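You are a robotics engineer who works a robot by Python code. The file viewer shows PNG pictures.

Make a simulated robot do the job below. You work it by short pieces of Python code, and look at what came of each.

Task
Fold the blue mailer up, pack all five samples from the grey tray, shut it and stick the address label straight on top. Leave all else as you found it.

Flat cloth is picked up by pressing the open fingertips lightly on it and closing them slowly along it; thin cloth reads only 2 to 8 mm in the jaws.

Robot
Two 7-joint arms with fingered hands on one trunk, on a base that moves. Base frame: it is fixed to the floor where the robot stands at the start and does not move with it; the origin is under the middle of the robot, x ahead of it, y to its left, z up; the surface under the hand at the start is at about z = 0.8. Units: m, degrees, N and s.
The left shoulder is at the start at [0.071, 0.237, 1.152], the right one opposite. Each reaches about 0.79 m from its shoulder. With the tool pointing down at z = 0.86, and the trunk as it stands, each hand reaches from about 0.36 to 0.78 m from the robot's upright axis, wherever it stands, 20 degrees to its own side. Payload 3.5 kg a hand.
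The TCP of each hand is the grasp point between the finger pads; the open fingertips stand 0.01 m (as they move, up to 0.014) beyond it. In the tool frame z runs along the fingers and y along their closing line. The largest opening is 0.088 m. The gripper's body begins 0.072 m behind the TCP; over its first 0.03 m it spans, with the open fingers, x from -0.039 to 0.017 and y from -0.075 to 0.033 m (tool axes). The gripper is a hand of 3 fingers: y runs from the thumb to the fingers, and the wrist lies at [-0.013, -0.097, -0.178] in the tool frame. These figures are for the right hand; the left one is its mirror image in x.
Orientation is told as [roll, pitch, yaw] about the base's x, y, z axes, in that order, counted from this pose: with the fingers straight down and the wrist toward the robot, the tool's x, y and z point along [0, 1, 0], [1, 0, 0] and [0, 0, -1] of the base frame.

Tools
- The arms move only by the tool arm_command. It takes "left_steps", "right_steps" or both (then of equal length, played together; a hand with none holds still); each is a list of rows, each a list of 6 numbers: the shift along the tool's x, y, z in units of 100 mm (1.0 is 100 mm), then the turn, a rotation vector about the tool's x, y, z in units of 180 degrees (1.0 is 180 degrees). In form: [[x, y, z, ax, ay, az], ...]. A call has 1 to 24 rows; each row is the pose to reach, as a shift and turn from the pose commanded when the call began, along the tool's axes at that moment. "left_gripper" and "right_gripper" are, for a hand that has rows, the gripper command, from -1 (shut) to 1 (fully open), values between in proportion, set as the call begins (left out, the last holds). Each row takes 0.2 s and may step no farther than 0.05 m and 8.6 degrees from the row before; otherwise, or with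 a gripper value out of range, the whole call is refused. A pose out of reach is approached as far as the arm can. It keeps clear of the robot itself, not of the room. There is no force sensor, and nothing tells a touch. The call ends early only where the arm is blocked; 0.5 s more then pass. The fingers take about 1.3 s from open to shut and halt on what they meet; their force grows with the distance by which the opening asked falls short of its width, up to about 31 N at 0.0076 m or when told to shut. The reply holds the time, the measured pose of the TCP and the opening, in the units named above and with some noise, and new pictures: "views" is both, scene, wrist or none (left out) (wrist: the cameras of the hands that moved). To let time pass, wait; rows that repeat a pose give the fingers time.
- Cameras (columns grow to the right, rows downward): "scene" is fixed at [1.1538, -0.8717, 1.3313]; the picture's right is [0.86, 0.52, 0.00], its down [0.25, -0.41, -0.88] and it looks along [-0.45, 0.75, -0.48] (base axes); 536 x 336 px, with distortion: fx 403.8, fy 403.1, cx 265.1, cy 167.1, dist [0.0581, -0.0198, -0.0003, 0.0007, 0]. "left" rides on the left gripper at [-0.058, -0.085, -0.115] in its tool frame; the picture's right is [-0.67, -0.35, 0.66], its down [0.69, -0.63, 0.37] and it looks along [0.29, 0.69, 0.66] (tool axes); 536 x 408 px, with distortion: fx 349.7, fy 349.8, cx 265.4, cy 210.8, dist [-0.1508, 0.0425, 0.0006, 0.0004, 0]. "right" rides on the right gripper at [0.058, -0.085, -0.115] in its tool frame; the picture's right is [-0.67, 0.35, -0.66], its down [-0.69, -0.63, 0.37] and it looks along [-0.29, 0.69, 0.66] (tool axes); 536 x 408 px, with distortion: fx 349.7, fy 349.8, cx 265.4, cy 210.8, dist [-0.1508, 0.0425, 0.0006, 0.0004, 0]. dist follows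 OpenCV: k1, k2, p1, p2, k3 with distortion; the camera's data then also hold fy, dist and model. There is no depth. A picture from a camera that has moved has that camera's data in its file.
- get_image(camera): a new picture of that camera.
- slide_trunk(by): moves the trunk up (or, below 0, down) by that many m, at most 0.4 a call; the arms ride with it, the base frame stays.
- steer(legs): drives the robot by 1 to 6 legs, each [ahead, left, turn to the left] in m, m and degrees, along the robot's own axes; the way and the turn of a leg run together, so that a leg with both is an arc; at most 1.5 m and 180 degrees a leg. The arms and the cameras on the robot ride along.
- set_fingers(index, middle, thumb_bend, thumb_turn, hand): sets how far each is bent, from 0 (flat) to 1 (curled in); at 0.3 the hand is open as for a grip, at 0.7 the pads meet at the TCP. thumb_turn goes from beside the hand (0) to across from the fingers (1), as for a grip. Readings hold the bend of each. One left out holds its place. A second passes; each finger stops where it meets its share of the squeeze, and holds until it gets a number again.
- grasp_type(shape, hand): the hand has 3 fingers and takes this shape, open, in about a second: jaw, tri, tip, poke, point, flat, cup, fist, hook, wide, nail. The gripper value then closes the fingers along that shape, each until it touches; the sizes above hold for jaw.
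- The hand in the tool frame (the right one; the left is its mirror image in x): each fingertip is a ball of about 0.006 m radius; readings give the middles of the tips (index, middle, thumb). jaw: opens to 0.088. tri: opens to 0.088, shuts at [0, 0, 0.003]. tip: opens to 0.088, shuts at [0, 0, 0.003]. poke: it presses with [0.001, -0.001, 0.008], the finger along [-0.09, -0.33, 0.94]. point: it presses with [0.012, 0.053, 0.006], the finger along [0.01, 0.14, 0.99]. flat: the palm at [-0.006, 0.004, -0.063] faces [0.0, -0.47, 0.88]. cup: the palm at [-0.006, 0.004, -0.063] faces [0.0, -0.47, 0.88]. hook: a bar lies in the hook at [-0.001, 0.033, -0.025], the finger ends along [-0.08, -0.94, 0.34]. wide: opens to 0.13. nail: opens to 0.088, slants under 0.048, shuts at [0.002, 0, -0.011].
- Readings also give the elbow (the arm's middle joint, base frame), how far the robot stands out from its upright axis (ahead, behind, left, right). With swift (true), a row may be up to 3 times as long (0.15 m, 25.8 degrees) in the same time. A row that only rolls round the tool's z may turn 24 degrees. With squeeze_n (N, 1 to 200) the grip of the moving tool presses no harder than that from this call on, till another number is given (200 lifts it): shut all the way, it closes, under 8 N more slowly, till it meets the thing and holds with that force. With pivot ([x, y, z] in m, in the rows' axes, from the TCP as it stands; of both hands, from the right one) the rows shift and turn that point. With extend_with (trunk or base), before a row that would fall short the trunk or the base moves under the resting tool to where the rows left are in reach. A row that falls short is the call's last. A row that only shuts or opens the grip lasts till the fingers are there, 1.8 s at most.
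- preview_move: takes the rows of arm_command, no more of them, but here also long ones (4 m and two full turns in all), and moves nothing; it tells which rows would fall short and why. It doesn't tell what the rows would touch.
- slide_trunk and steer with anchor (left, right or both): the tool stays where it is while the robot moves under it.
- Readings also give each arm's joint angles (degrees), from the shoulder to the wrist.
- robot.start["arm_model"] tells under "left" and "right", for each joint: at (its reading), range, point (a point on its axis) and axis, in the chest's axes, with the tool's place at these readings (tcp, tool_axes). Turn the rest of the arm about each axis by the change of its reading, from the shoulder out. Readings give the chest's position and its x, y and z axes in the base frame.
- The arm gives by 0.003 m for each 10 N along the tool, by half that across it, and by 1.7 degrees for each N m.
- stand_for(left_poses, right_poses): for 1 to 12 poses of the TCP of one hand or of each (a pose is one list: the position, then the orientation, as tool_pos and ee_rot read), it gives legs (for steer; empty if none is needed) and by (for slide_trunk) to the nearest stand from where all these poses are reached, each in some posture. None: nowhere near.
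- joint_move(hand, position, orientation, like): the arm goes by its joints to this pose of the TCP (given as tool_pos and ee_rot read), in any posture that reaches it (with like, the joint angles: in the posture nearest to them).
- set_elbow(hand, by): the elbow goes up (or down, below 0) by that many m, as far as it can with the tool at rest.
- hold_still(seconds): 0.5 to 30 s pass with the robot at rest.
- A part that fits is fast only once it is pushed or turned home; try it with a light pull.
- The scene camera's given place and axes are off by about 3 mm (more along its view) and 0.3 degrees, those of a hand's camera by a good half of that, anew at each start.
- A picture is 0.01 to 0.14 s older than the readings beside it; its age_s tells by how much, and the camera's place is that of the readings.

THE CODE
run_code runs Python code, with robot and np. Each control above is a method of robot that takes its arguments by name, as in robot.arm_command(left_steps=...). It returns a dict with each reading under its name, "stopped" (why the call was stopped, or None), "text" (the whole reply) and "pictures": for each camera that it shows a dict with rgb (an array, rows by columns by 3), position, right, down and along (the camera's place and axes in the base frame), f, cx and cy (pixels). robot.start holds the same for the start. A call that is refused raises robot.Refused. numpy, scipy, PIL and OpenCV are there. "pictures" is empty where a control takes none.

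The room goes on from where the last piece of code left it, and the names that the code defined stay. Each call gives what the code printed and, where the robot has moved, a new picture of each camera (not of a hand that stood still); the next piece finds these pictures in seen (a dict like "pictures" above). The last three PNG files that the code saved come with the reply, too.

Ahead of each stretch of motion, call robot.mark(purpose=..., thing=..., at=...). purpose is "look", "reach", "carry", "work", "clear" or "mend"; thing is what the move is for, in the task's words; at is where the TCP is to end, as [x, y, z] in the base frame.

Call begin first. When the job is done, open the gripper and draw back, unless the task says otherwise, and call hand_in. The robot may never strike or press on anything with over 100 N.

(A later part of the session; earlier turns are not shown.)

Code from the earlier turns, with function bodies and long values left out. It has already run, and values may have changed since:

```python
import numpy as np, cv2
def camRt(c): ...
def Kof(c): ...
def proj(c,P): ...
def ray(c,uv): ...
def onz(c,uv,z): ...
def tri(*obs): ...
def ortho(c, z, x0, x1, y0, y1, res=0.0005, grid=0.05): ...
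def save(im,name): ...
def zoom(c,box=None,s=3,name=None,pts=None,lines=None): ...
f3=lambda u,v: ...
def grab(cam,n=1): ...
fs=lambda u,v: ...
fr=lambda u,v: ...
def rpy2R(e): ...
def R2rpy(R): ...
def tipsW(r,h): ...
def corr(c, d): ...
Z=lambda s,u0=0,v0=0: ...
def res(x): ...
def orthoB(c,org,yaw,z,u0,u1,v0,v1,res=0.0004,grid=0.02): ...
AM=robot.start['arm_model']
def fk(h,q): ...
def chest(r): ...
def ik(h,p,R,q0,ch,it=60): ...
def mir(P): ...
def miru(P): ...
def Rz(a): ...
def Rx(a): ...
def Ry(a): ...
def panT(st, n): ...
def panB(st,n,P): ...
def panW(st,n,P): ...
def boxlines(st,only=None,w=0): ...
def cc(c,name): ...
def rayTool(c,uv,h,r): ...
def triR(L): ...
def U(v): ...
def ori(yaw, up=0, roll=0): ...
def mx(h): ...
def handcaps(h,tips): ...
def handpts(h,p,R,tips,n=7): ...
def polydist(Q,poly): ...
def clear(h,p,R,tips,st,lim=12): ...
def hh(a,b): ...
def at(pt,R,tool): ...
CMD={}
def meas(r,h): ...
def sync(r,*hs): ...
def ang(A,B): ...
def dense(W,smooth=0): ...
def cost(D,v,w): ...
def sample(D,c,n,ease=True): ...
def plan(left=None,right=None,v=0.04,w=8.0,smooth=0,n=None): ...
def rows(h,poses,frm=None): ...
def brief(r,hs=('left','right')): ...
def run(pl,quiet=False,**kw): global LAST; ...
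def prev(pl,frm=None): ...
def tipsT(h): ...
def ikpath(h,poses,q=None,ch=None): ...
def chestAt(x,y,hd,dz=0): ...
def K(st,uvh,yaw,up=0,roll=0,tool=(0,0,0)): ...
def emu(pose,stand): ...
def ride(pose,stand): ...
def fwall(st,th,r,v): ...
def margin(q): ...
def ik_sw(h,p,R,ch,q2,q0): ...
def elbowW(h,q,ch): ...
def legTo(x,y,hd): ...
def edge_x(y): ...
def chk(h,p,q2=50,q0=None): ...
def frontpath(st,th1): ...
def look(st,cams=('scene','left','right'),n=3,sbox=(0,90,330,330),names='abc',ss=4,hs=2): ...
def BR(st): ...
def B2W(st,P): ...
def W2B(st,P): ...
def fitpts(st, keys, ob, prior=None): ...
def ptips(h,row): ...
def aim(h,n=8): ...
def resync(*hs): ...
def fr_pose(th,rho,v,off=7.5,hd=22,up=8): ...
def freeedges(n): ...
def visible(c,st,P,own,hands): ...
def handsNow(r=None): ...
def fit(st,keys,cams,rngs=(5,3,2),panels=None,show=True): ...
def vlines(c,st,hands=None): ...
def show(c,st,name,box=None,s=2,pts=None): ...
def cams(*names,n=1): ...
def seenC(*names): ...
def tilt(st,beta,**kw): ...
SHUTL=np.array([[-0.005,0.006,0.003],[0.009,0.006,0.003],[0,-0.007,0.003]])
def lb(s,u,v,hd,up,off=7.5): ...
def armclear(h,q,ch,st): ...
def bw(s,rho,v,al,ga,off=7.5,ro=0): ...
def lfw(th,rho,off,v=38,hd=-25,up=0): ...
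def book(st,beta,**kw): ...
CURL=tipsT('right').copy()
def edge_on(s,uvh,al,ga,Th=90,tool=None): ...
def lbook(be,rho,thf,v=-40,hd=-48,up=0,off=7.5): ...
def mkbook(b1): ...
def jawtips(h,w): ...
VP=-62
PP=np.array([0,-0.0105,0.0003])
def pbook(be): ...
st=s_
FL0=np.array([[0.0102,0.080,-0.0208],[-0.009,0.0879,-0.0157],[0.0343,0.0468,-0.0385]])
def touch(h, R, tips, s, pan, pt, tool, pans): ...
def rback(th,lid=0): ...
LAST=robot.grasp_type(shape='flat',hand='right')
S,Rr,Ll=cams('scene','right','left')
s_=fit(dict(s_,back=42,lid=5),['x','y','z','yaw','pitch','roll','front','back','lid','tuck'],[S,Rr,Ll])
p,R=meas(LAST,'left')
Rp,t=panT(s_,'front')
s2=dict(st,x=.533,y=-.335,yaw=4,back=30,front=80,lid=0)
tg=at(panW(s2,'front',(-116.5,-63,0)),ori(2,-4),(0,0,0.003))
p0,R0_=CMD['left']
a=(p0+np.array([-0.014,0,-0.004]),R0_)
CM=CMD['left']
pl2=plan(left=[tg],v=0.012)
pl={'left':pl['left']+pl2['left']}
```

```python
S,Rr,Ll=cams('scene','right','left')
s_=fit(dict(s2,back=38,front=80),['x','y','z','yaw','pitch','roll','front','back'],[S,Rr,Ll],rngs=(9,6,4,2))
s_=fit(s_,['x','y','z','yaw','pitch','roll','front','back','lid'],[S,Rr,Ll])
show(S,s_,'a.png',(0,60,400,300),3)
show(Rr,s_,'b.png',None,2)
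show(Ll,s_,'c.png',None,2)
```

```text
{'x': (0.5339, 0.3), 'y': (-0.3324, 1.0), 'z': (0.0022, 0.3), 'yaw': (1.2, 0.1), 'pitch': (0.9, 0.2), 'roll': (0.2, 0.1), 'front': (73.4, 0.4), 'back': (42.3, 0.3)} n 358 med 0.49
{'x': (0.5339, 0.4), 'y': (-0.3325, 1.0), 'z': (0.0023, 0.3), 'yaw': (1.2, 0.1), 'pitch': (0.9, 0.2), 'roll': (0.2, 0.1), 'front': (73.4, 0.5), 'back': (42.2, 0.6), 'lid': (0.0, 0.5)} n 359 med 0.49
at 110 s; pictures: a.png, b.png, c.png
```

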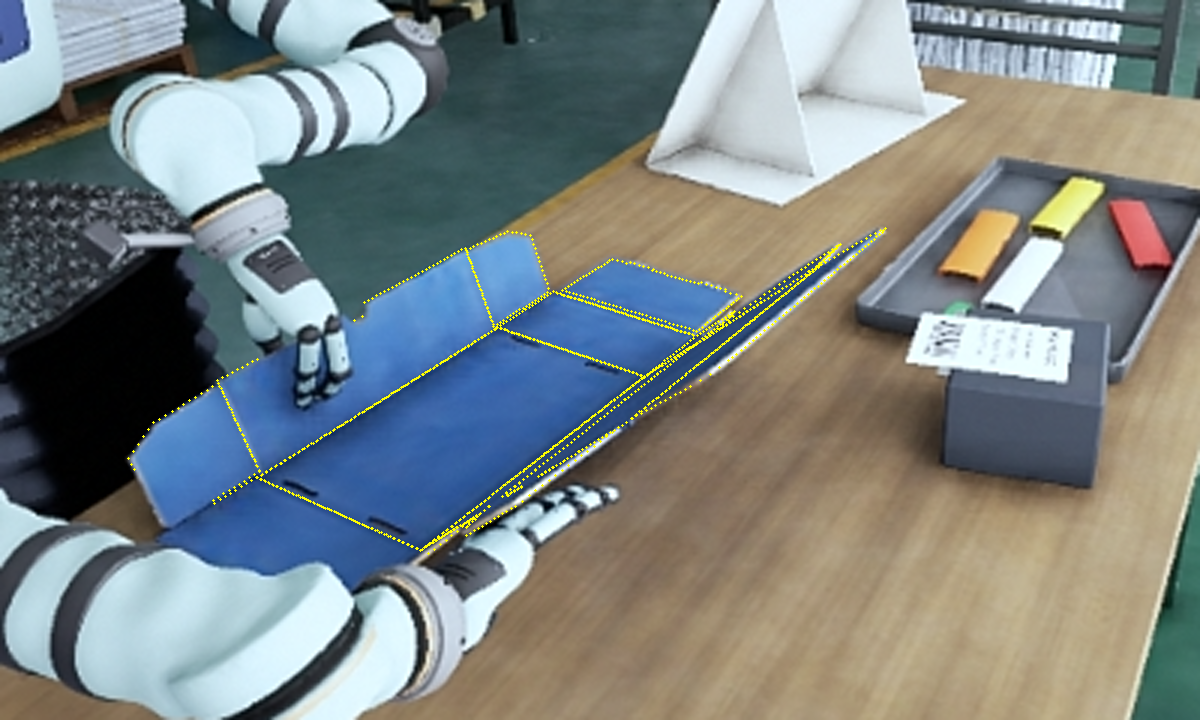

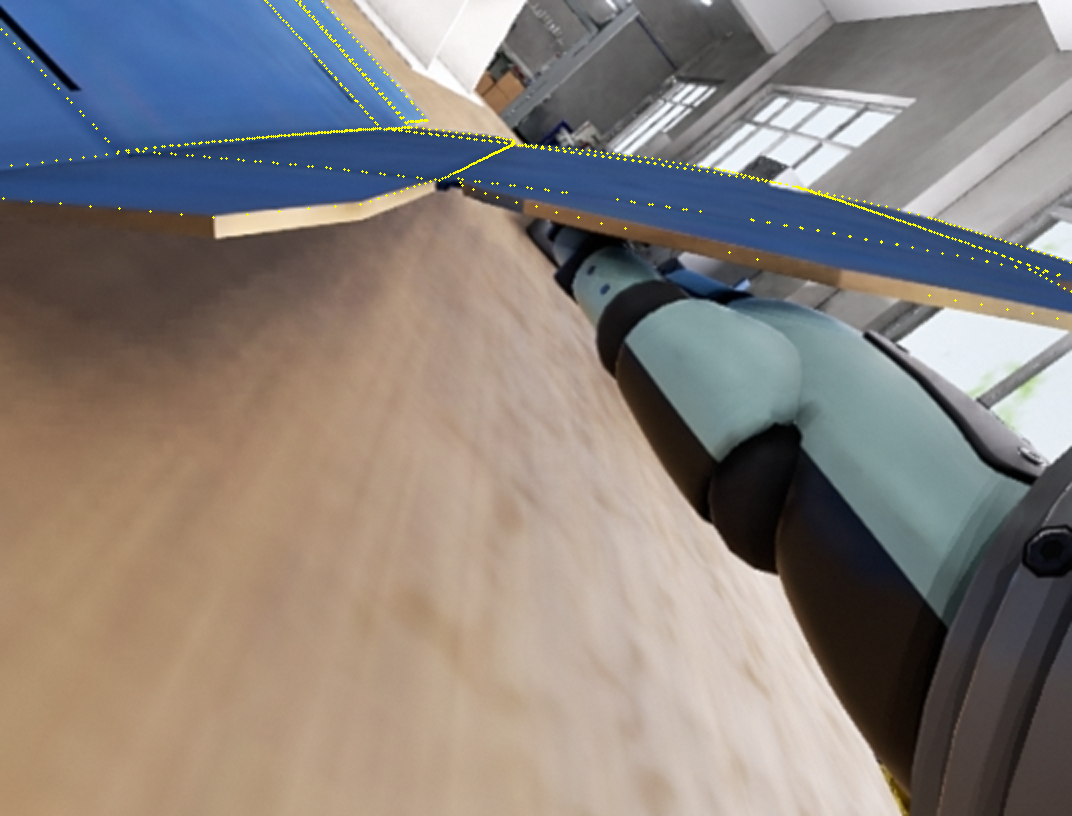

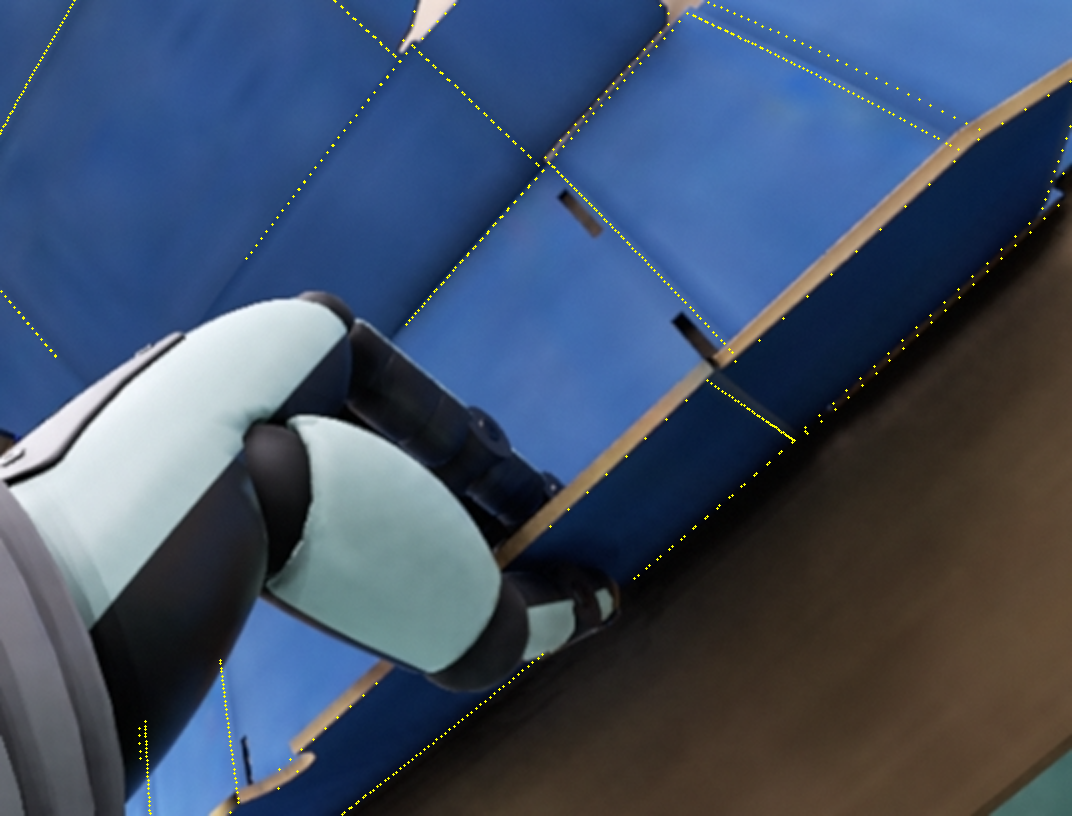

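```python
st=dict(s_,z=0,pitch=0,roll=0,lid=0,tuck=0)
print(AM['left']['range'],AM['right']['range'])
print('now',clear('right',*meas(LAST,'right'),tipsT('right'),s_,30))
for th in (42,50,60,75,90,105,118,130,145,160,170):
    p,R=rback(th); s=dict(st,back=th,front=73 if th<125 else 40)
    tp=[W2B(s,p+R@t) for t in FL0[:2]]; Rp,t=panT(s,'back')
    print(th,p.round(3),np.round(R2rpy(R)),'tips on back',[((q-t)@Rp).round(0).tolist() for q in tp],clear('right',p,R,FL0,s,8),'L',clear('left',*CMD['left'],tipsT('left'),s,40).get('lid'),clear('left',*CMD['left'],tipsT('left'),s,40).get('tuck'),hh(('right',p,R,FL0),('left',*CMD['left'],tipsT('left'))))
```

```text
[[-66.0, 170.0], [-23.0, 147.0], [-147.0, 147.0], [2.0, 144.0], [-164.0, 164.0], [-164.0, 164.0], [-172.0, 172.0]] [[-66.0, 170.0], [-23.0, 147.0], [-147.0, 147.0], [2.0, 144.0], [-164.0, 164.0], [-164.0, 164.0], [-172.0, 172.0]]
now {'back': (28.9, 't2'), 'lid': (3.9, 'i2'), 'dustR': (-0.5, 'palm1'), 'eBR': (29.5, 't2')}
Traceback (most recent call last):
  File "code64", line 5, in <module>
    p,R=rback(th); s=dict(st,back=th,front=73 if th<125 else 40)
    ^^^
ValueError: too many values to unpack (expected 2)
at 110 s; pictures: none, as the robot has not moved
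```

```python
print(rback(60))
import dis; dis.dis(rback)
```

```text
((array([ 0.7114, -0.4801,  0.8361]), array([[-0.9998, -0.0182, -0.0089],
       [-0.0203,  0.8986,  0.4383],
       [ 0.    ,  0.4384, -0.8988]])), {'x': 0.533872155987844, 'y': -0.33250154581626945, 'yaw': 1.1633390346778152, 'front': 47, 'back': 60, 'pitch': 0, 'z': 0, 'lid': 0, 'tuck': 0, 'roll': 0}, ('dustR', 't2'))
  --           MAKE_CELL                0 (th)

  13           RESUME                   0

  14           LOAD_GLOBAL              1 (dict + NULL)
               LOAD_GLOBAL              2 (st)
               LOAD_DEREF               0 (th)
               LOAD_FAST                1 (lid)
               LOAD_GLOBAL              5 (min + NULL)
               LOAD_CONST               1 (47)
               LOAD_GLOBAL              7 (max + NULL)
               LOAD_CONST               2 (5)
               LOAD_CONST               1 (47)
               LOAD_DEREF               0 (th)
               LOAD_CONST               3 (165)
               BINARY_OP               10 (-)
               LOAD_CONST               4 (3.5)
               BINARY_OP                5 (*)
               BINARY_OP               10 (-)
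               CALL                     2
               CALL                     2
               LOAD_CONST               5 (('back', 'lid', 'front'))
               CALL_KW                  4
               STORE_FAST               2 (s)

  15           LOAD_FAST                0 (th)
               BUILD_TUPLE              1
               LOAD_CONST               6 (<code object <lambda> at 0x7fbf81eab730, file "code52", line 15>)
               MAKE_FUNCTION
               SET_FUNCTION_ATTRIBUTE   8 (closure)
               STORE_FAST               3 (I)

  16           LOAD_GLOBAL              9 (ori + NULL)
               LOAD_GLOBAL              2 (st)
               LOAD_CONST               7 ('yaw')
               BINARY_SUBSCR
               LOAD_FAST                3 (I)
               PUSH_NULL
               BUILD_LIST               0
               LOAD_CONST               8 ((76, 86, 94, 96, 94, 90))
               LIST_EXTEND              1
               CALL                     1
               BINARY_OP                0 (+)
               LOAD_FAST                3 (I)
               PUSH_NULL
               BUILD_LIST               0
               LOAD_CONST               9 ((22, 26, 26, 20, 12, 0))
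               LIST_EXTEND              1
               CALL                     1
               LOAD_CONST              10 (0)
               CALL                     3
               STORE_FAST               4 (R)

  17           LOAD_GLOBAL             11 (touch + NULL)
               LOAD_CONST              11 ('right')
               LOAD_FAST                4 (R)
               LOAD_GLOBAL             12 (FL0)
               LOAD_FAST                2 (s)
               LOAD_CONST              12 ('back')
               LOAD_CONST              13 (79)
               LOAD_FAST                3 (I)
               PUSH_NULL
               BUILD_LIST               0
               LOAD_CONST              14 ((105, 108, 108, 104, 95, 80))
               LIST_EXTEND              1
               CALL                     1
               BINARY_OP                0 (+)
               LOAD_FAST                3 (I)
               PUSH_NULL
               BUILD_LIST               0
               LOAD_CONST              15 ((-178, -140, -112, -105, -105, -105))
               LIST_EXTEND              1
               CALL                     1
               BUILD_TUPLE              2
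               LOAD_GLOBAL             12 (FL0)
               LOAD_CONST              16 (2)
               BINARY_SUBSCR
               BUILD_LIST               0
               LOAD_CONST              17 (('back', 'lid', 'dustR', 'eBR'))
               LIST_EXTEND              1
               CALL                     8
               UNPACK_SEQUENCE          2
               STORE_FAST_STORE_FAST   86 (p, w)

  18           LOAD_FAST_LOAD_FAST     82 (p, s)
               LOAD_FAST                6 (w)
               BUILD_TUPLE              3
               RETURN_VALUE

Disassembly of <code object <lambda> at 0x7fbf81eab730, file "code52", line 15>:
  --           COPY_FREE_VARS           1

  15           RESUME                   0
               LOAD_GLOBAL              0 (np)
               LOAD_ATTR                3 (interp + NULL|self)
               LOAD_DEREF               1 (th)
               BUILD_LIST               0
               LOAD_CONST               1 ((19, 45, 75, 105, 135, 172))
               LIST_EXTEND              1
               LOAD_FAST                0 (ys)
               CALL                     3
               RETURN_VALUE
at 110 s; pictures: none, as the robot has not moved
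```

```python
for th in (42,50,60,75,90,105,118,125,135,145,160,170):
    (p,R),s,w=rback(th); 
    Rp,t=panT(s,'back'); tp=[W2B(s,p+R@t_) for t_ in FL0]
    cl=clear('left',*CMD['left'],tipsT('left'),s,60)
    print(th,p.round(3),np.round(R2rpy(R)),'tips',[((q-t)@Rp-[79,0,0]).round(0).tolist() for q in tp],clear('right',p,R,FL0,s,8),'L',cl.get('lid'),cl.get('tuck'),cl.get('dustR'),hh(('right',p,R,FL0),('left',*CMD['left'],tipsT('left'))))
for th in (110,118,125): print(th,armclear('left',LAST['left_joint angles'],chest(LAST),dict(st,back=th)))
```

```text
42 [ 0.734 -0.501  0.813] [  0. -26.  86.] tips [[127.0, -109.0, -28.0], [141.0, -102.0, -42.0], [108.0, -144.0, -8.0]] {'dustR': (-0.0, 't2')} L None None None (217, 't2', 'i1')
50 [ 0.725 -0.491  0.824] [  0. -26.  88.] tips [[124.0, -99.0, -29.0], [135.0, -90.0, -45.0], [108.0, -135.0, -8.0]] {'dustR': (-0.0, 't2')} L None None None (204, 't2', 'i1')
60 [ 0.711 -0.48   0.836] [  0. -26.  91.] tips [[119.0, -88.0, -30.0], [128.0, -79.0, -47.0], [108.0, -126.0, -8.0]] {'lid': (7.0, 't2'), 'dustR': (-0.0, 't2')} L None None None (186, 't2', 'i1')
75 [ 0.688 -0.464  0.849] [  0. -26.  95.] tips [[112.0, -73.0, -29.0], [116.0, -62.0, -48.0], [108.0, -112.0, -8.0]] {'lid': (-0.0, 't2'), 'dustR': (0.3, 't2')} L None None None (158, 't2', 'i1')
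90 [ 0.66  -0.463  0.854] [  0. -23.  96.] tips [[103.0, -69.0, -29.0], [101.0, -58.0, -47.0], [106.0, -108.0, -8.0]] {'lid': (0.0, 't2'), 'dustR': (1.9, 't2')} L None None None (130, 't2', 'i1')
105 [ 0.634 -0.463  0.852] [  0. -20.  97.] tips [[94.0, -65.0, -26.0], [87.0, -54.0, -43.0], [104.0, -105.0, -8.0]] {'lid': (-0.0, 't2'), 'dustR': (3.5, 't2')} L None None None (103, 't2', 'i1')
118 [ 0.613 -0.467  0.844] [  0. -17.  96.] tips [[84.0, -66.0, -23.0], [73.0, -55.0, -38.0], [100.0, -105.0, -8.0]] {'lid': (0.0, 't2'), 'dustR': (3.6, 't2')} L (53.6, 'palm2') (53.5, 'wrist') None (84, 't2', 'i1')
125 [ 0.603 -0.469  0.838] [  0. -15.  96.] tips [[79.0, -67.0, -21.0], [66.0, -56.0, -34.0], [98.0, -105.0, -8.0]] {'lid': (-0.0, 't2'), 'dustR': (3.6, 't2')} L (33.4, 'palm2') (17.4, 'wrist') (49.2, 'palm1') (75, 't2', 'i1')
135 [ 0.591 -0.472  0.827] [  0. -12.  95.] tips [[72.0, -67.0, -16.0], [57.0, -57.0, -27.0], [95.0, -105.0, -8.0]] {'lid': (-0.0, 't2'), 'dustR': (3.8, 't2')} L (3.4, 'palm2') (-24.0, 'wrist') (29.1, 'palm1') (66, 't2', 'i1')
145 [ 0.582 -0.475  0.816] [-0. -9. 94.] tips [[66.0, -68.0, -11.0], [48.0, -59.0, -18.0], [91.0, -105.0, -8.0]] {'back': (3.4, 'i3'), 'lid': (-0.0, 't2'), 'dustR': (3.9, 't2')} L (-9.7, 't1') (-22.4, 'ring') (23.2, 't1') (59, 't2', 'i1')
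160 [ 0.576 -0.48   0.802] [-0. -4. 92.] tips [[58.0, -70.0, -7.0], [38.0, -61.0, -10.0], [85.0, -105.0, -14.0]] {'back': (-0.0, 'i3'), 'lid': (5.7, 't2')} L (-7.0, 'i2') (27.3, 't1') (29.6, 't1') (59, 't2', 'i1')
170 [ 0.575 -0.483  0.798] [ 0. -1. 91.] tips [[54.0, -72.0, -9.0], [34.0, -63.0, -7.0], [81.0, -105.0, -22.0]] {'base': (5.9, 'm3'), 'back': (-0.0, 'm3')} L (0.8, 't2') (47.3, 't2') (35.5, 'i3') (60, 't2', 'i1')
110 {}
118 {}
125 {}
at 110 s; pictures: none, as the robot has not moved
```

```python
pL,RL=CMD['left']; print(W2B(st,pL))
Ldown=(pL+[0,0,-0.0065],RL)
uL=W2B(st,pL)
ex=[K(st,(uL[0]-22,uL[1],46),0,0),K(st,(uL[0]-26,uL[1]+5,82),-4,2),K(st,(-95,40,100),-14,6),K(st,(-60,250,110),-28,8)]
op=jawtips('left',0.088)
for fr_ in (45,55):
  s=dict(st,back=120,front=fr_)
  D=dense([Ldown]+ex,8)
  m={}
  for i,(p,R) in enumerate(D):
    for k,v in clear('left',p,R,op,s,25).items():
        if k not in m or v[0]<m[k][0]: m[k]=(v[0],v[1],i)
  print(fr_,m,len(D))
print([ (i,clear('left',p,R,op,dict(st,back=120,front=45),25).get('front')) for i,(p,R) in enumerate(D[:40:3])])
for th in (125,135,145,155,165,170): print(th,clear('left',*ex[-1],op,dict(st,back=th,front=45),60))
print(prev(plan(left=[Ldown]+ex,smooth=8)))
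Q=ikpath('left',[Ldown]+ex); print([(q.round(),round(e,4)) for q,e in Q])
print(prev(plan(right=[rback(t)[0] for t in range(45,171,5)])))
```

```text
[-83.0027 -69.6319  39.923 ]
45 {'base': (19.4, 'i3', 0), 'front': (-6.8, 't2', 0), 'table': (22.4, 'i3', 0), 'lid': (12.2, 'm1', 126), 'dustL': (1.1, 'm1', 161), 'tuck': (24.9, 'palm2', 118)} 190
55 {'base': (19.4, 'i3', 0), 'front': (-6.8, 't2', 0), 'table': (22.4, 'i3', 0), 'lid': (12.2, 'm1', 126), 'dustL': (1.1, 'm1', 161), 'tuck': (24.9, 'palm2', 118)} 190
[(0, (-6.8, 't2')), (1, (-4.9, 't2')), (2, (-1.3, 't2')), (3, (3.2, 't2')), (4, (7.9, 't2')), (5, (11.9, 't2')), (6, (15.1, 't2')), (7, (17.6, 't2')), (8, (20.0, 't2')), (9, (22.6, 't2')), (10, (24.9, 't2')), (11, None), (12, None), (13, None)]
125 {'dustL': (32.7, 'i2')}
135 {'dustL': (35.5, 'i3')}
145 {'dustL': (48.0, 'i3')}
155 {}
165 {}
170 {}
every row is in reach
left fingertips at the last pose, as now bent (base frame): [[0.466, -0.086, 0.909], [0.473, -0.075, 0.909], [0.458, -0.078, 0.909]]
[(array([  64.,   16.,  -71.,  110.,   62., -112.,  111.]), np.float64(0.0001)), (array([  63.,   17.,  -73.,  117.,   60., -117.,  117.]), np.float64(0.0)), (array([  66.,   20.,  -70.,  123.,   65., -119.,  115.]), np.float64(0.0)), (array([ 60.,  44., -62., 131.,  59., -91.,  84.]), np.float64(0.0001)), (array([ 59.,  74., -58., 108.,  97., -43.,   5.]), np.float64(0.0))]
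every row is in reach
right fingertips at the last pose, as now bent (base frame): [[0.563, -0.402, 0.819], [0.582, -0.394, 0.816], [0.54, -0.436, 0.837]]
at 110 s; pictures: scene
```

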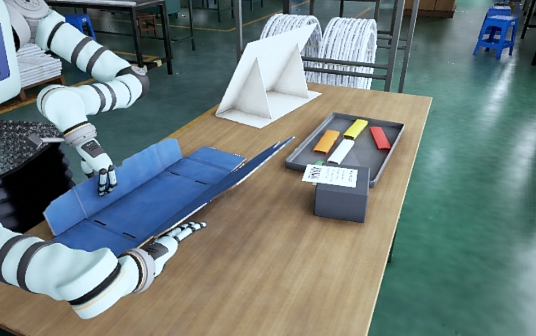

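```python
robot.mark(purpose='work',thing='blue mailer: fold the back wall up',at=list(map(float,rback(120)[0][0])))
plR=plan(right=[rback(t)[0] for t in range(48,121,6)],v=0.022,smooth=4)
n=len(plR['right']); plL=plan(left=[Ldown],n=2)
pl={'left':plL['left']+[Ldown]*(n-2+1),'right':[CMD['right']]+plR['right']}
print(n)
r=run(pl,squeeze_n=25)
S,Rr,Ll=cams('scene','right','left')
s_=fit(dict(st,back=119),['x','y','yaw','front','back','lid'],[S,Rr,Ll],rngs=(8,5,3,2))
show(S,s_,'a.png',(0,20,400,300),3)
```

```text
8
  > left joints allow a turn about the tool's z of: [310.0, -30.0]
  > right joints allow a turn about the tool's z of: [120.0, -210.0]
left t 111.9 [ 0.4537 -0.4028  0.8394] [-0.3  4.1  1.9] err mm [1.4 1.  4.2] deg 0.3 w 0.0002 q [  64   16  -71  110   63 -113  112]
right t 111.9 [ 0.61   -0.4673  0.842 ] [ -0.3 -16.   96. ] err mm [-0.2 -0.1 -0.2] deg 0.4 w 0.0002 q [  27   30    0   94  107 -100  -26]
{'x': (0.5223, 0.3), 'y': (-0.3258, 0.4), 'yaw': (5.7, 0.1), 'front': (79.5, 0.4), 'back': (117.9, 0.4), 'lid': (2.8, 0.6)} n 328 med 0.37
at 112 s; pictures: scene, right, a.png
```

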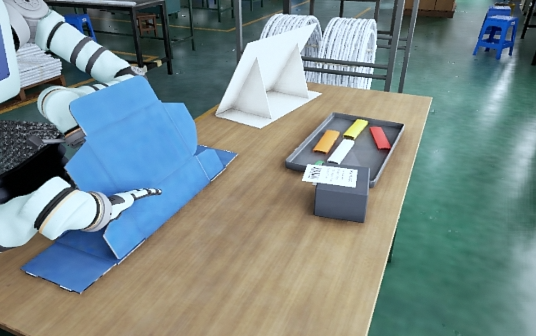

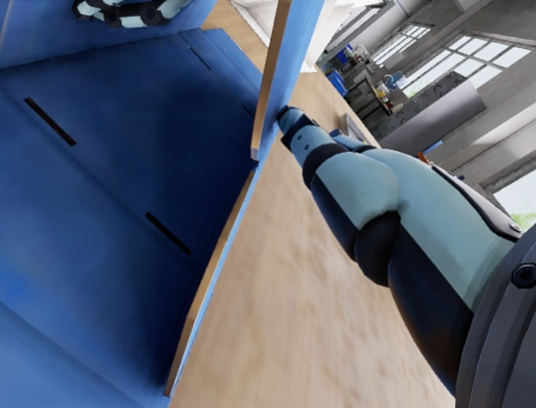

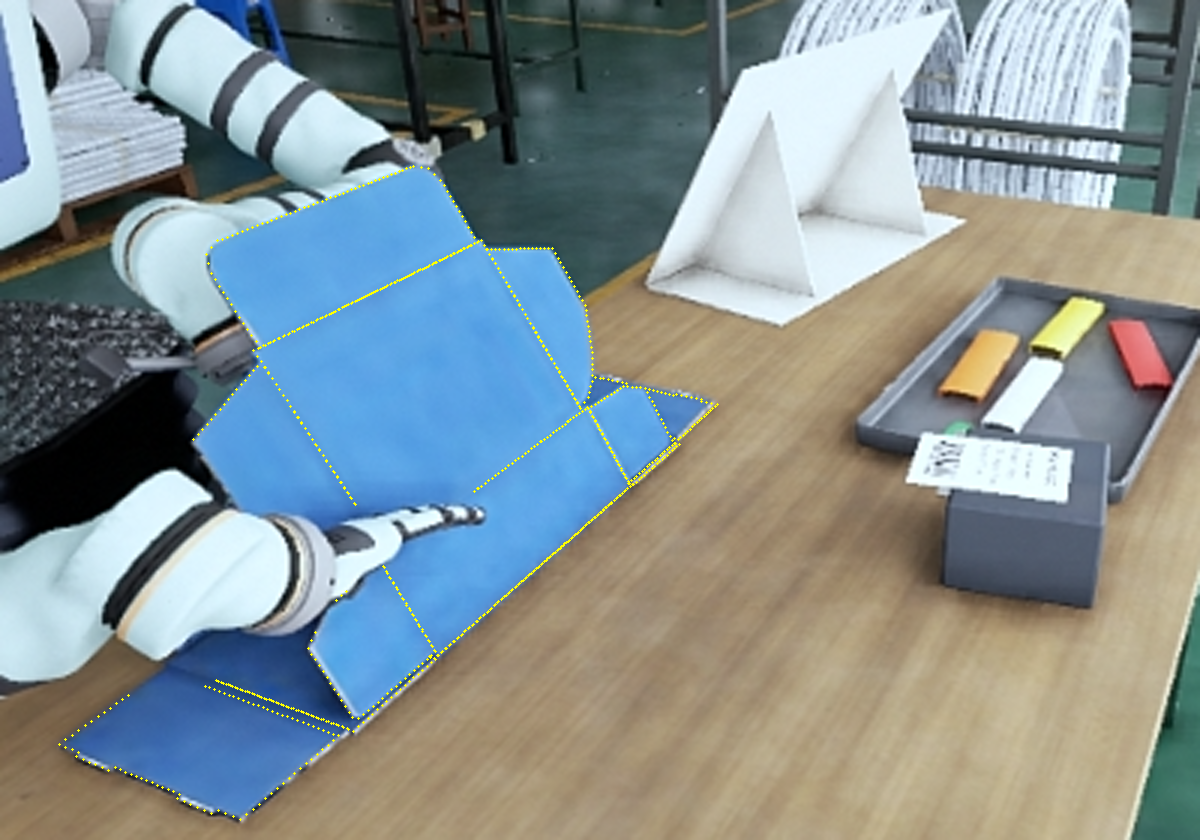

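```python
st=dict(s_,lid=0)
uL=W2B(st,CMD['left'][0]); print(uL)
ex=[K(st,(uL[0]-22,uL[1],46),-3,0),K(st,(uL[0]-26,uL[1]+5,82),-7,2),K(st,(-110,40,92),-16,6),K(st,(-102,215,96),-27,8),K(st,(-85,250,100),-30,8)]
for fr_ in (45,55):
  s=dict(st,back=119,front=fr_); D=dense([CMD['left']]+ex,8); m={}
  for i,(p,R) in enumerate(D[12:]):
    for k,v in clear('left',p,R,op,s,25).items():
        if k not in m or v[0]<m[k][0]: m[k]=(v[0],v[1],i)
  print(fr_,m,len(D))
pl=plan(left=ex,v=0.04,smooth=8); print(prev(pl))
robot.mark(purpose='clear',thing='blue mailer: left hand out from under the lid',at=list(map(float,ex[-1][0])))
r=run({'left':[CMD['left']]},left_gripper=1)
print(r['left_grip_width'])
```

```text
[-77.5033 -70.6255  33.423 ]
45 {'front': (3.2, 't2', 0)} 190
55 {'front': (9.4, 't2', 0)} 190
every row is in reach
left fingertips at the last pose, as now bent (base frame): [[0.407, -0.088, 0.9], [0.414, -0.076, 0.9], [0.401, -0.081, 0.897]]
  > left joints allow a turn about the tool's z of: [310.0, -30.0]
left t 114.0 [ 0.453  -0.4034  0.8354] [-0.3  4.1  1.9] err mm [0.7 0.4 0.2] deg 0.3 w 0.0819 q [  64   16  -71  110   63 -112  111]
0.0819
at 114 s; pictures: scene, left
```

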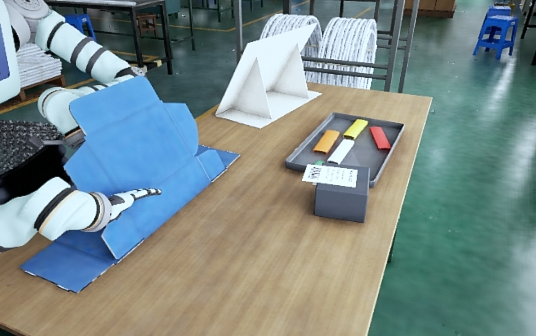

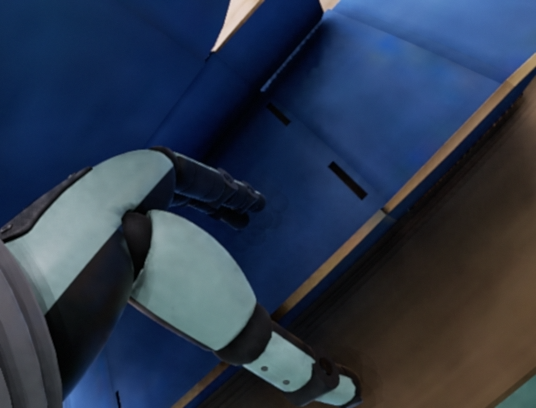

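```python
S,Rr,Ll=cams('scene','right','left')
s_=fit(dict(s_,front=55),['x','y','yaw','front','back','lid'],[S,Rr,Ll],rngs=(6,4,2))
st=dict(s_,lid=0)
D=dense([CMD['left']]+ex,8); print([clear('left',p,R,tipsT('left'),s_,25).get('front') for p,R in D[:40:4]])
plL=plan(left=ex,v=0.04,smooth=8)['left']
print(len(plL),[W2B(st,p).round().tolist() for p,R in plL])
plR=plan(right=[rback(t)[0] for t in list(range(124,166,5))+[168]],v=0.012,w=4,smooth=4)['right']; print(len(plR))
for t in (150,160,168): 
    (p,R),s,w=rback(t); print(t,w,clear('right',p,R,FL0,s,12), (lambda P,x,y,hd:((P-[x,y,0])@Rz(hd)).round(3).tolist())(panW(s,'tuck',[(381,-92,0),(376,-104,0),(381,92,0)]),*LAST['robot x, y, heading']))
```

```text
{'x': (0.5247, 0.4), 'y': (-0.3263, 0.6), 'yaw': (4.9, 0.1), 'front': (60.5, 0.7), 'back': (116.7, 0.4), 'lid': (2.7, 0.7)} n 270 med 0.42
[(-2.4, 't1'), (3.6, 't1'), (10.8, 't1'), (18.1, 't1'), None, None, None, None, None, None]
11 [[-96.0, -71.0, 47.0], [-105.0, -61.0, 80.0], [-108.0, -25.0, 86.0], [-111.0, 12.0, 89.0], [-113.0, 50.0, 92.0], [-111.0, 87.0, 93.0], [-110.0, 124.0, 94.0], [-109.0, 161.0, 95.0], [-108.0, 199.0, 96.0], [-98.0, 234.0, 98.0], [-91.0, 249.0, 100.0]]
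7
150 ('lid', 't2') {'back': (0.5, 'i3'), 'lid': (-0.0, 't2'), 'dustR': (3.9, 't2')} [[0.268, -0.073, 0.953], [0.269, -0.085, 0.95], [0.328, 0.102, 0.953]]
160 ('back', 'i3') {'back': (-0.0, 'i3'), 'lid': (5.7, 't2'), 'dustR': (8.6, 't2')} [[0.247, -0.065, 0.905], [0.248, -0.078, 0.903], [0.307, 0.109, 0.905]]
168 ('back', 'm3') {'base': (7.1, 'm3'), 'back': (-0.0, 'm3'), 'lid': (11.6, 't2'), 'table': (10.1, 'm3')} [[0.236, -0.062, 0.865], [0.237, -0.075, 0.864], [0.296, 0.113, 0.865]]
at 117 s; pictures: none, as the robot has not moved
```

```python
pl={'left':plL+[plL[-1]]*(len(plR)-1),'right':[CMD['right']]*(len(plL)-1)+plR}
r=run({'left':plL})
robot.mark(purpose='work',thing='blue mailer: over-bend the back wall crease',at=list(map(float,plR[-1][0])))
r=run({'right':plR})
S,Rr,Ll=cams('scene','right','left')
s_=fit(dict(s_,back=166,front=35,lid=0),['x','y','yaw','front','back','lid'],[S,Rr,Ll],rngs=(8,5,3,2))
show(S,s_,'a.png',(0,80,300,320),4)
show(Ll,s_,'b.png',None,2)
```

```text
> left joints allow a turn about the tool's z of: [0.0, 0.0]
left t 122.5 [ 0.4115 -0.0856  0.8998] [ -0.1  -8.1 -24.1] err mm [-1.2 -0.1 -2. ] deg 0.2 w 0.0831 q [ 55  84 -62 120  86 -34  14]
  > right joints allow a turn about the tool's z of: [110.0, -220.0]
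right t 124.9 [ 0.5752 -0.4734  0.798 ] [-0.3 -1.1 95.2] err mm [-0.1 -0.2 -0.7] deg 0.4 w 0.0002 q [  24   30   -8  102   94 -102  -16]
{'x': (0.5243, 0.5), 'y': (-0.3283, 1.2), 'yaw': (2.9, 0.2), 'front': (31.8, 0.7), 'back': (170.9, 0.6), 'lid': (-0.9, 1.0)} n 102 med 0.58
at 125 s; pictures: scene, right, left, a.png, b.png
```

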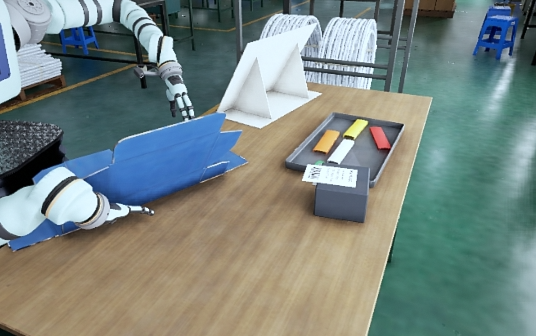

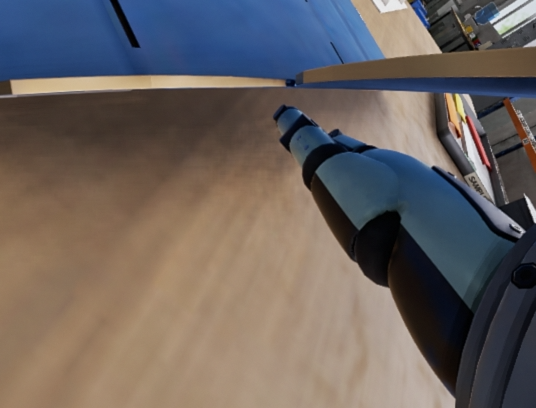

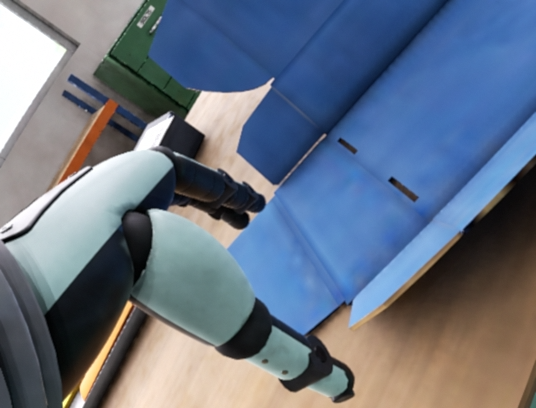

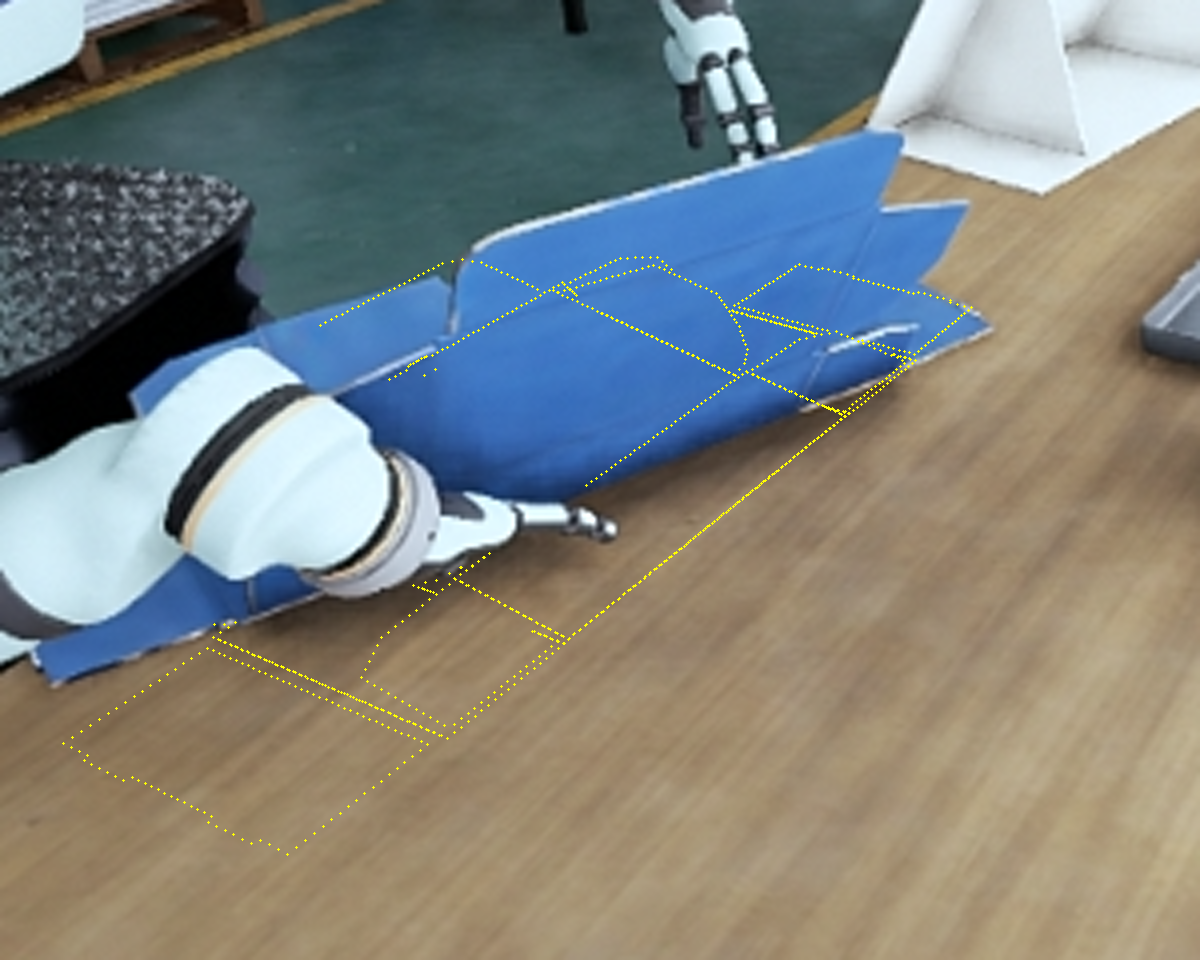

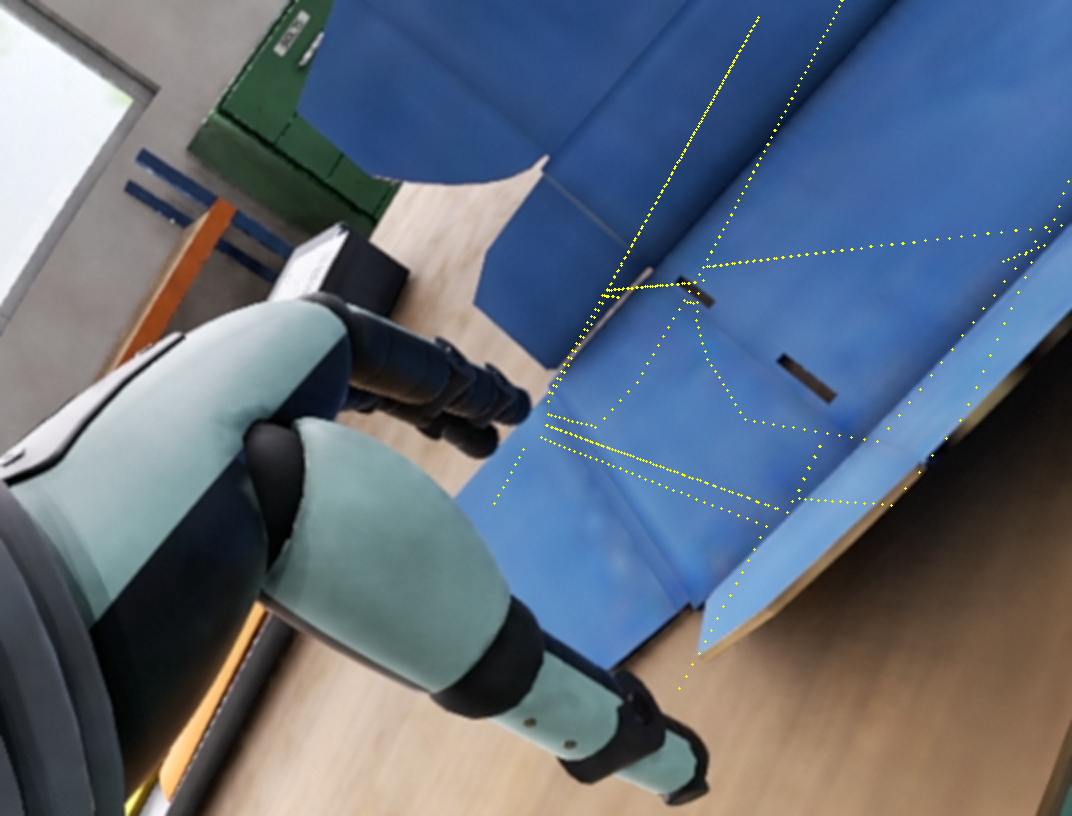

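```python
zoom(S,(0,80,300,320),4,'a.png'); zoom(Rr,None,2,'b.png')
# points read off the 4x zoom
f4=lambda u,v:((u+.5)/4-.5,(v+.5)/4-.5+80); f2=lambda u,v:((u+.5)/2-.5,(v+.5)/2-.5)
ob=[(S,'inL',(74,284,0),f4(991,328)),(S,'inR',(74,-284,0),f4(55,683)),(S,'tuck',(378,100,0),f4(898,131)),(S,'tuck',(378,-100,0),f4(474,248)),(S,'dustL',(280,182,0),f4(968,202)),
(Ll,'base',(42,119,0),f2(696,292)),(Ll,'base',(-42,119,0),f2(808,379)),(Ll,'eBL',(138,197,0),f2(476,301)),(Ll,'eBL',(84,196,0),f2(554,369)),(Ll,'dustL',(280,182,0),f2(299,110)),(Ll,'eFL',(-138,197,0),f2(701,656))]
s_=fitpts(dict(st,x=.48,y=-.30,yaw=-20,back=55,front=55,lid=0),['x','y','z','yaw','pitch','roll','front','back','lid'],ob)
s_=fit(s_,['x','y','z','yaw','pitch','roll','front','back','lid'],[S,Rr,Ll])
show(S,s_,'a.png',(0,80,300,320),4); show(Rr,s_,'b.png',None,2); show(Ll,s_,'c.png',None,2)
print(LAST['text'])
```

```text
{'x': 0.4514, 'y': -0.3056, 'z': -0.0003, 'yaw': -20.2, 'pitch': -0.6, 'roll': 0.0, 'front': 46.1, 'back': 54.0, 'lid': 1.0} rms px 0.82
{'x': (0.4515, 0.5), 'y': (-0.3047, 0.7), 'z': (0.003, 0.6), 'yaw': (-19.9, 0.1), 'pitch': (0.5, 0.3), 'roll': (-0.0, 0.1), 'front': (43.0, 0.6), 'back': (53.2, 0.6), 'lid': (3.8, 0.6)} n 256 med 0.34
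time: 124.9
left_tool_pos: [0.4114, -0.0857, 0.8997]
left_ee_rot: [-0.1, -8.1, -24.1]
left_grip_width: 0.0831
left_shape: jaw
left_bend: [0.3, 0.3, 0.34, 0.97]
left_fingertips: [[-0.0047, 0.0492, 0.003], [0.009, 0.0501, 0.0046], [-0.0006, -0.0499, 0.0012]]
left_joint angles: [55.2, 84.2, -61.7, 120.5, 86.1, -34.2, 14.3]
left_elbow: [0.0469, 0.0704, 1.1451]
right_tool_pos: [0.5752, -0.4734, 0.798]
right_ee_rot: [-0.3, -1.1, 95.2]
right_grip_width: 0.0002
right_shape: flat
right_bend: [0.0, 0.0, 0.32, 0.0]
right_fingertips: [[0.0103, 0.0809, -0.0209], [-0.0086, 0.0894, -0.017], [0.0343, 0.0482, -0.0389]]
right_joint angles: [23.7, 30.3, -7.5, 101.5, 94.5, -102.2, -15.9]
right_elbow: [0.3848, -0.7514, 0.9026]
right joints allow a turn about the tool's z of: [110.0, -220.0]
trunk travel left (down, up): [-0.225, 0.23]
robot x, y, heading: [0.0758, -0.4749, 23.7]
stands out: [0.517, 0.264, 0.584, 0.449]
chest position: [0.0891, -0.4691, 1.1485]
chest axes: [[0.9069, 0.3964, -0.1426], [-0.4006, 0.9163, -0.0004], [0.1305, 0.0575, 0.9898]]
at 125 s; pictures: a.png, b.png, c.png
```

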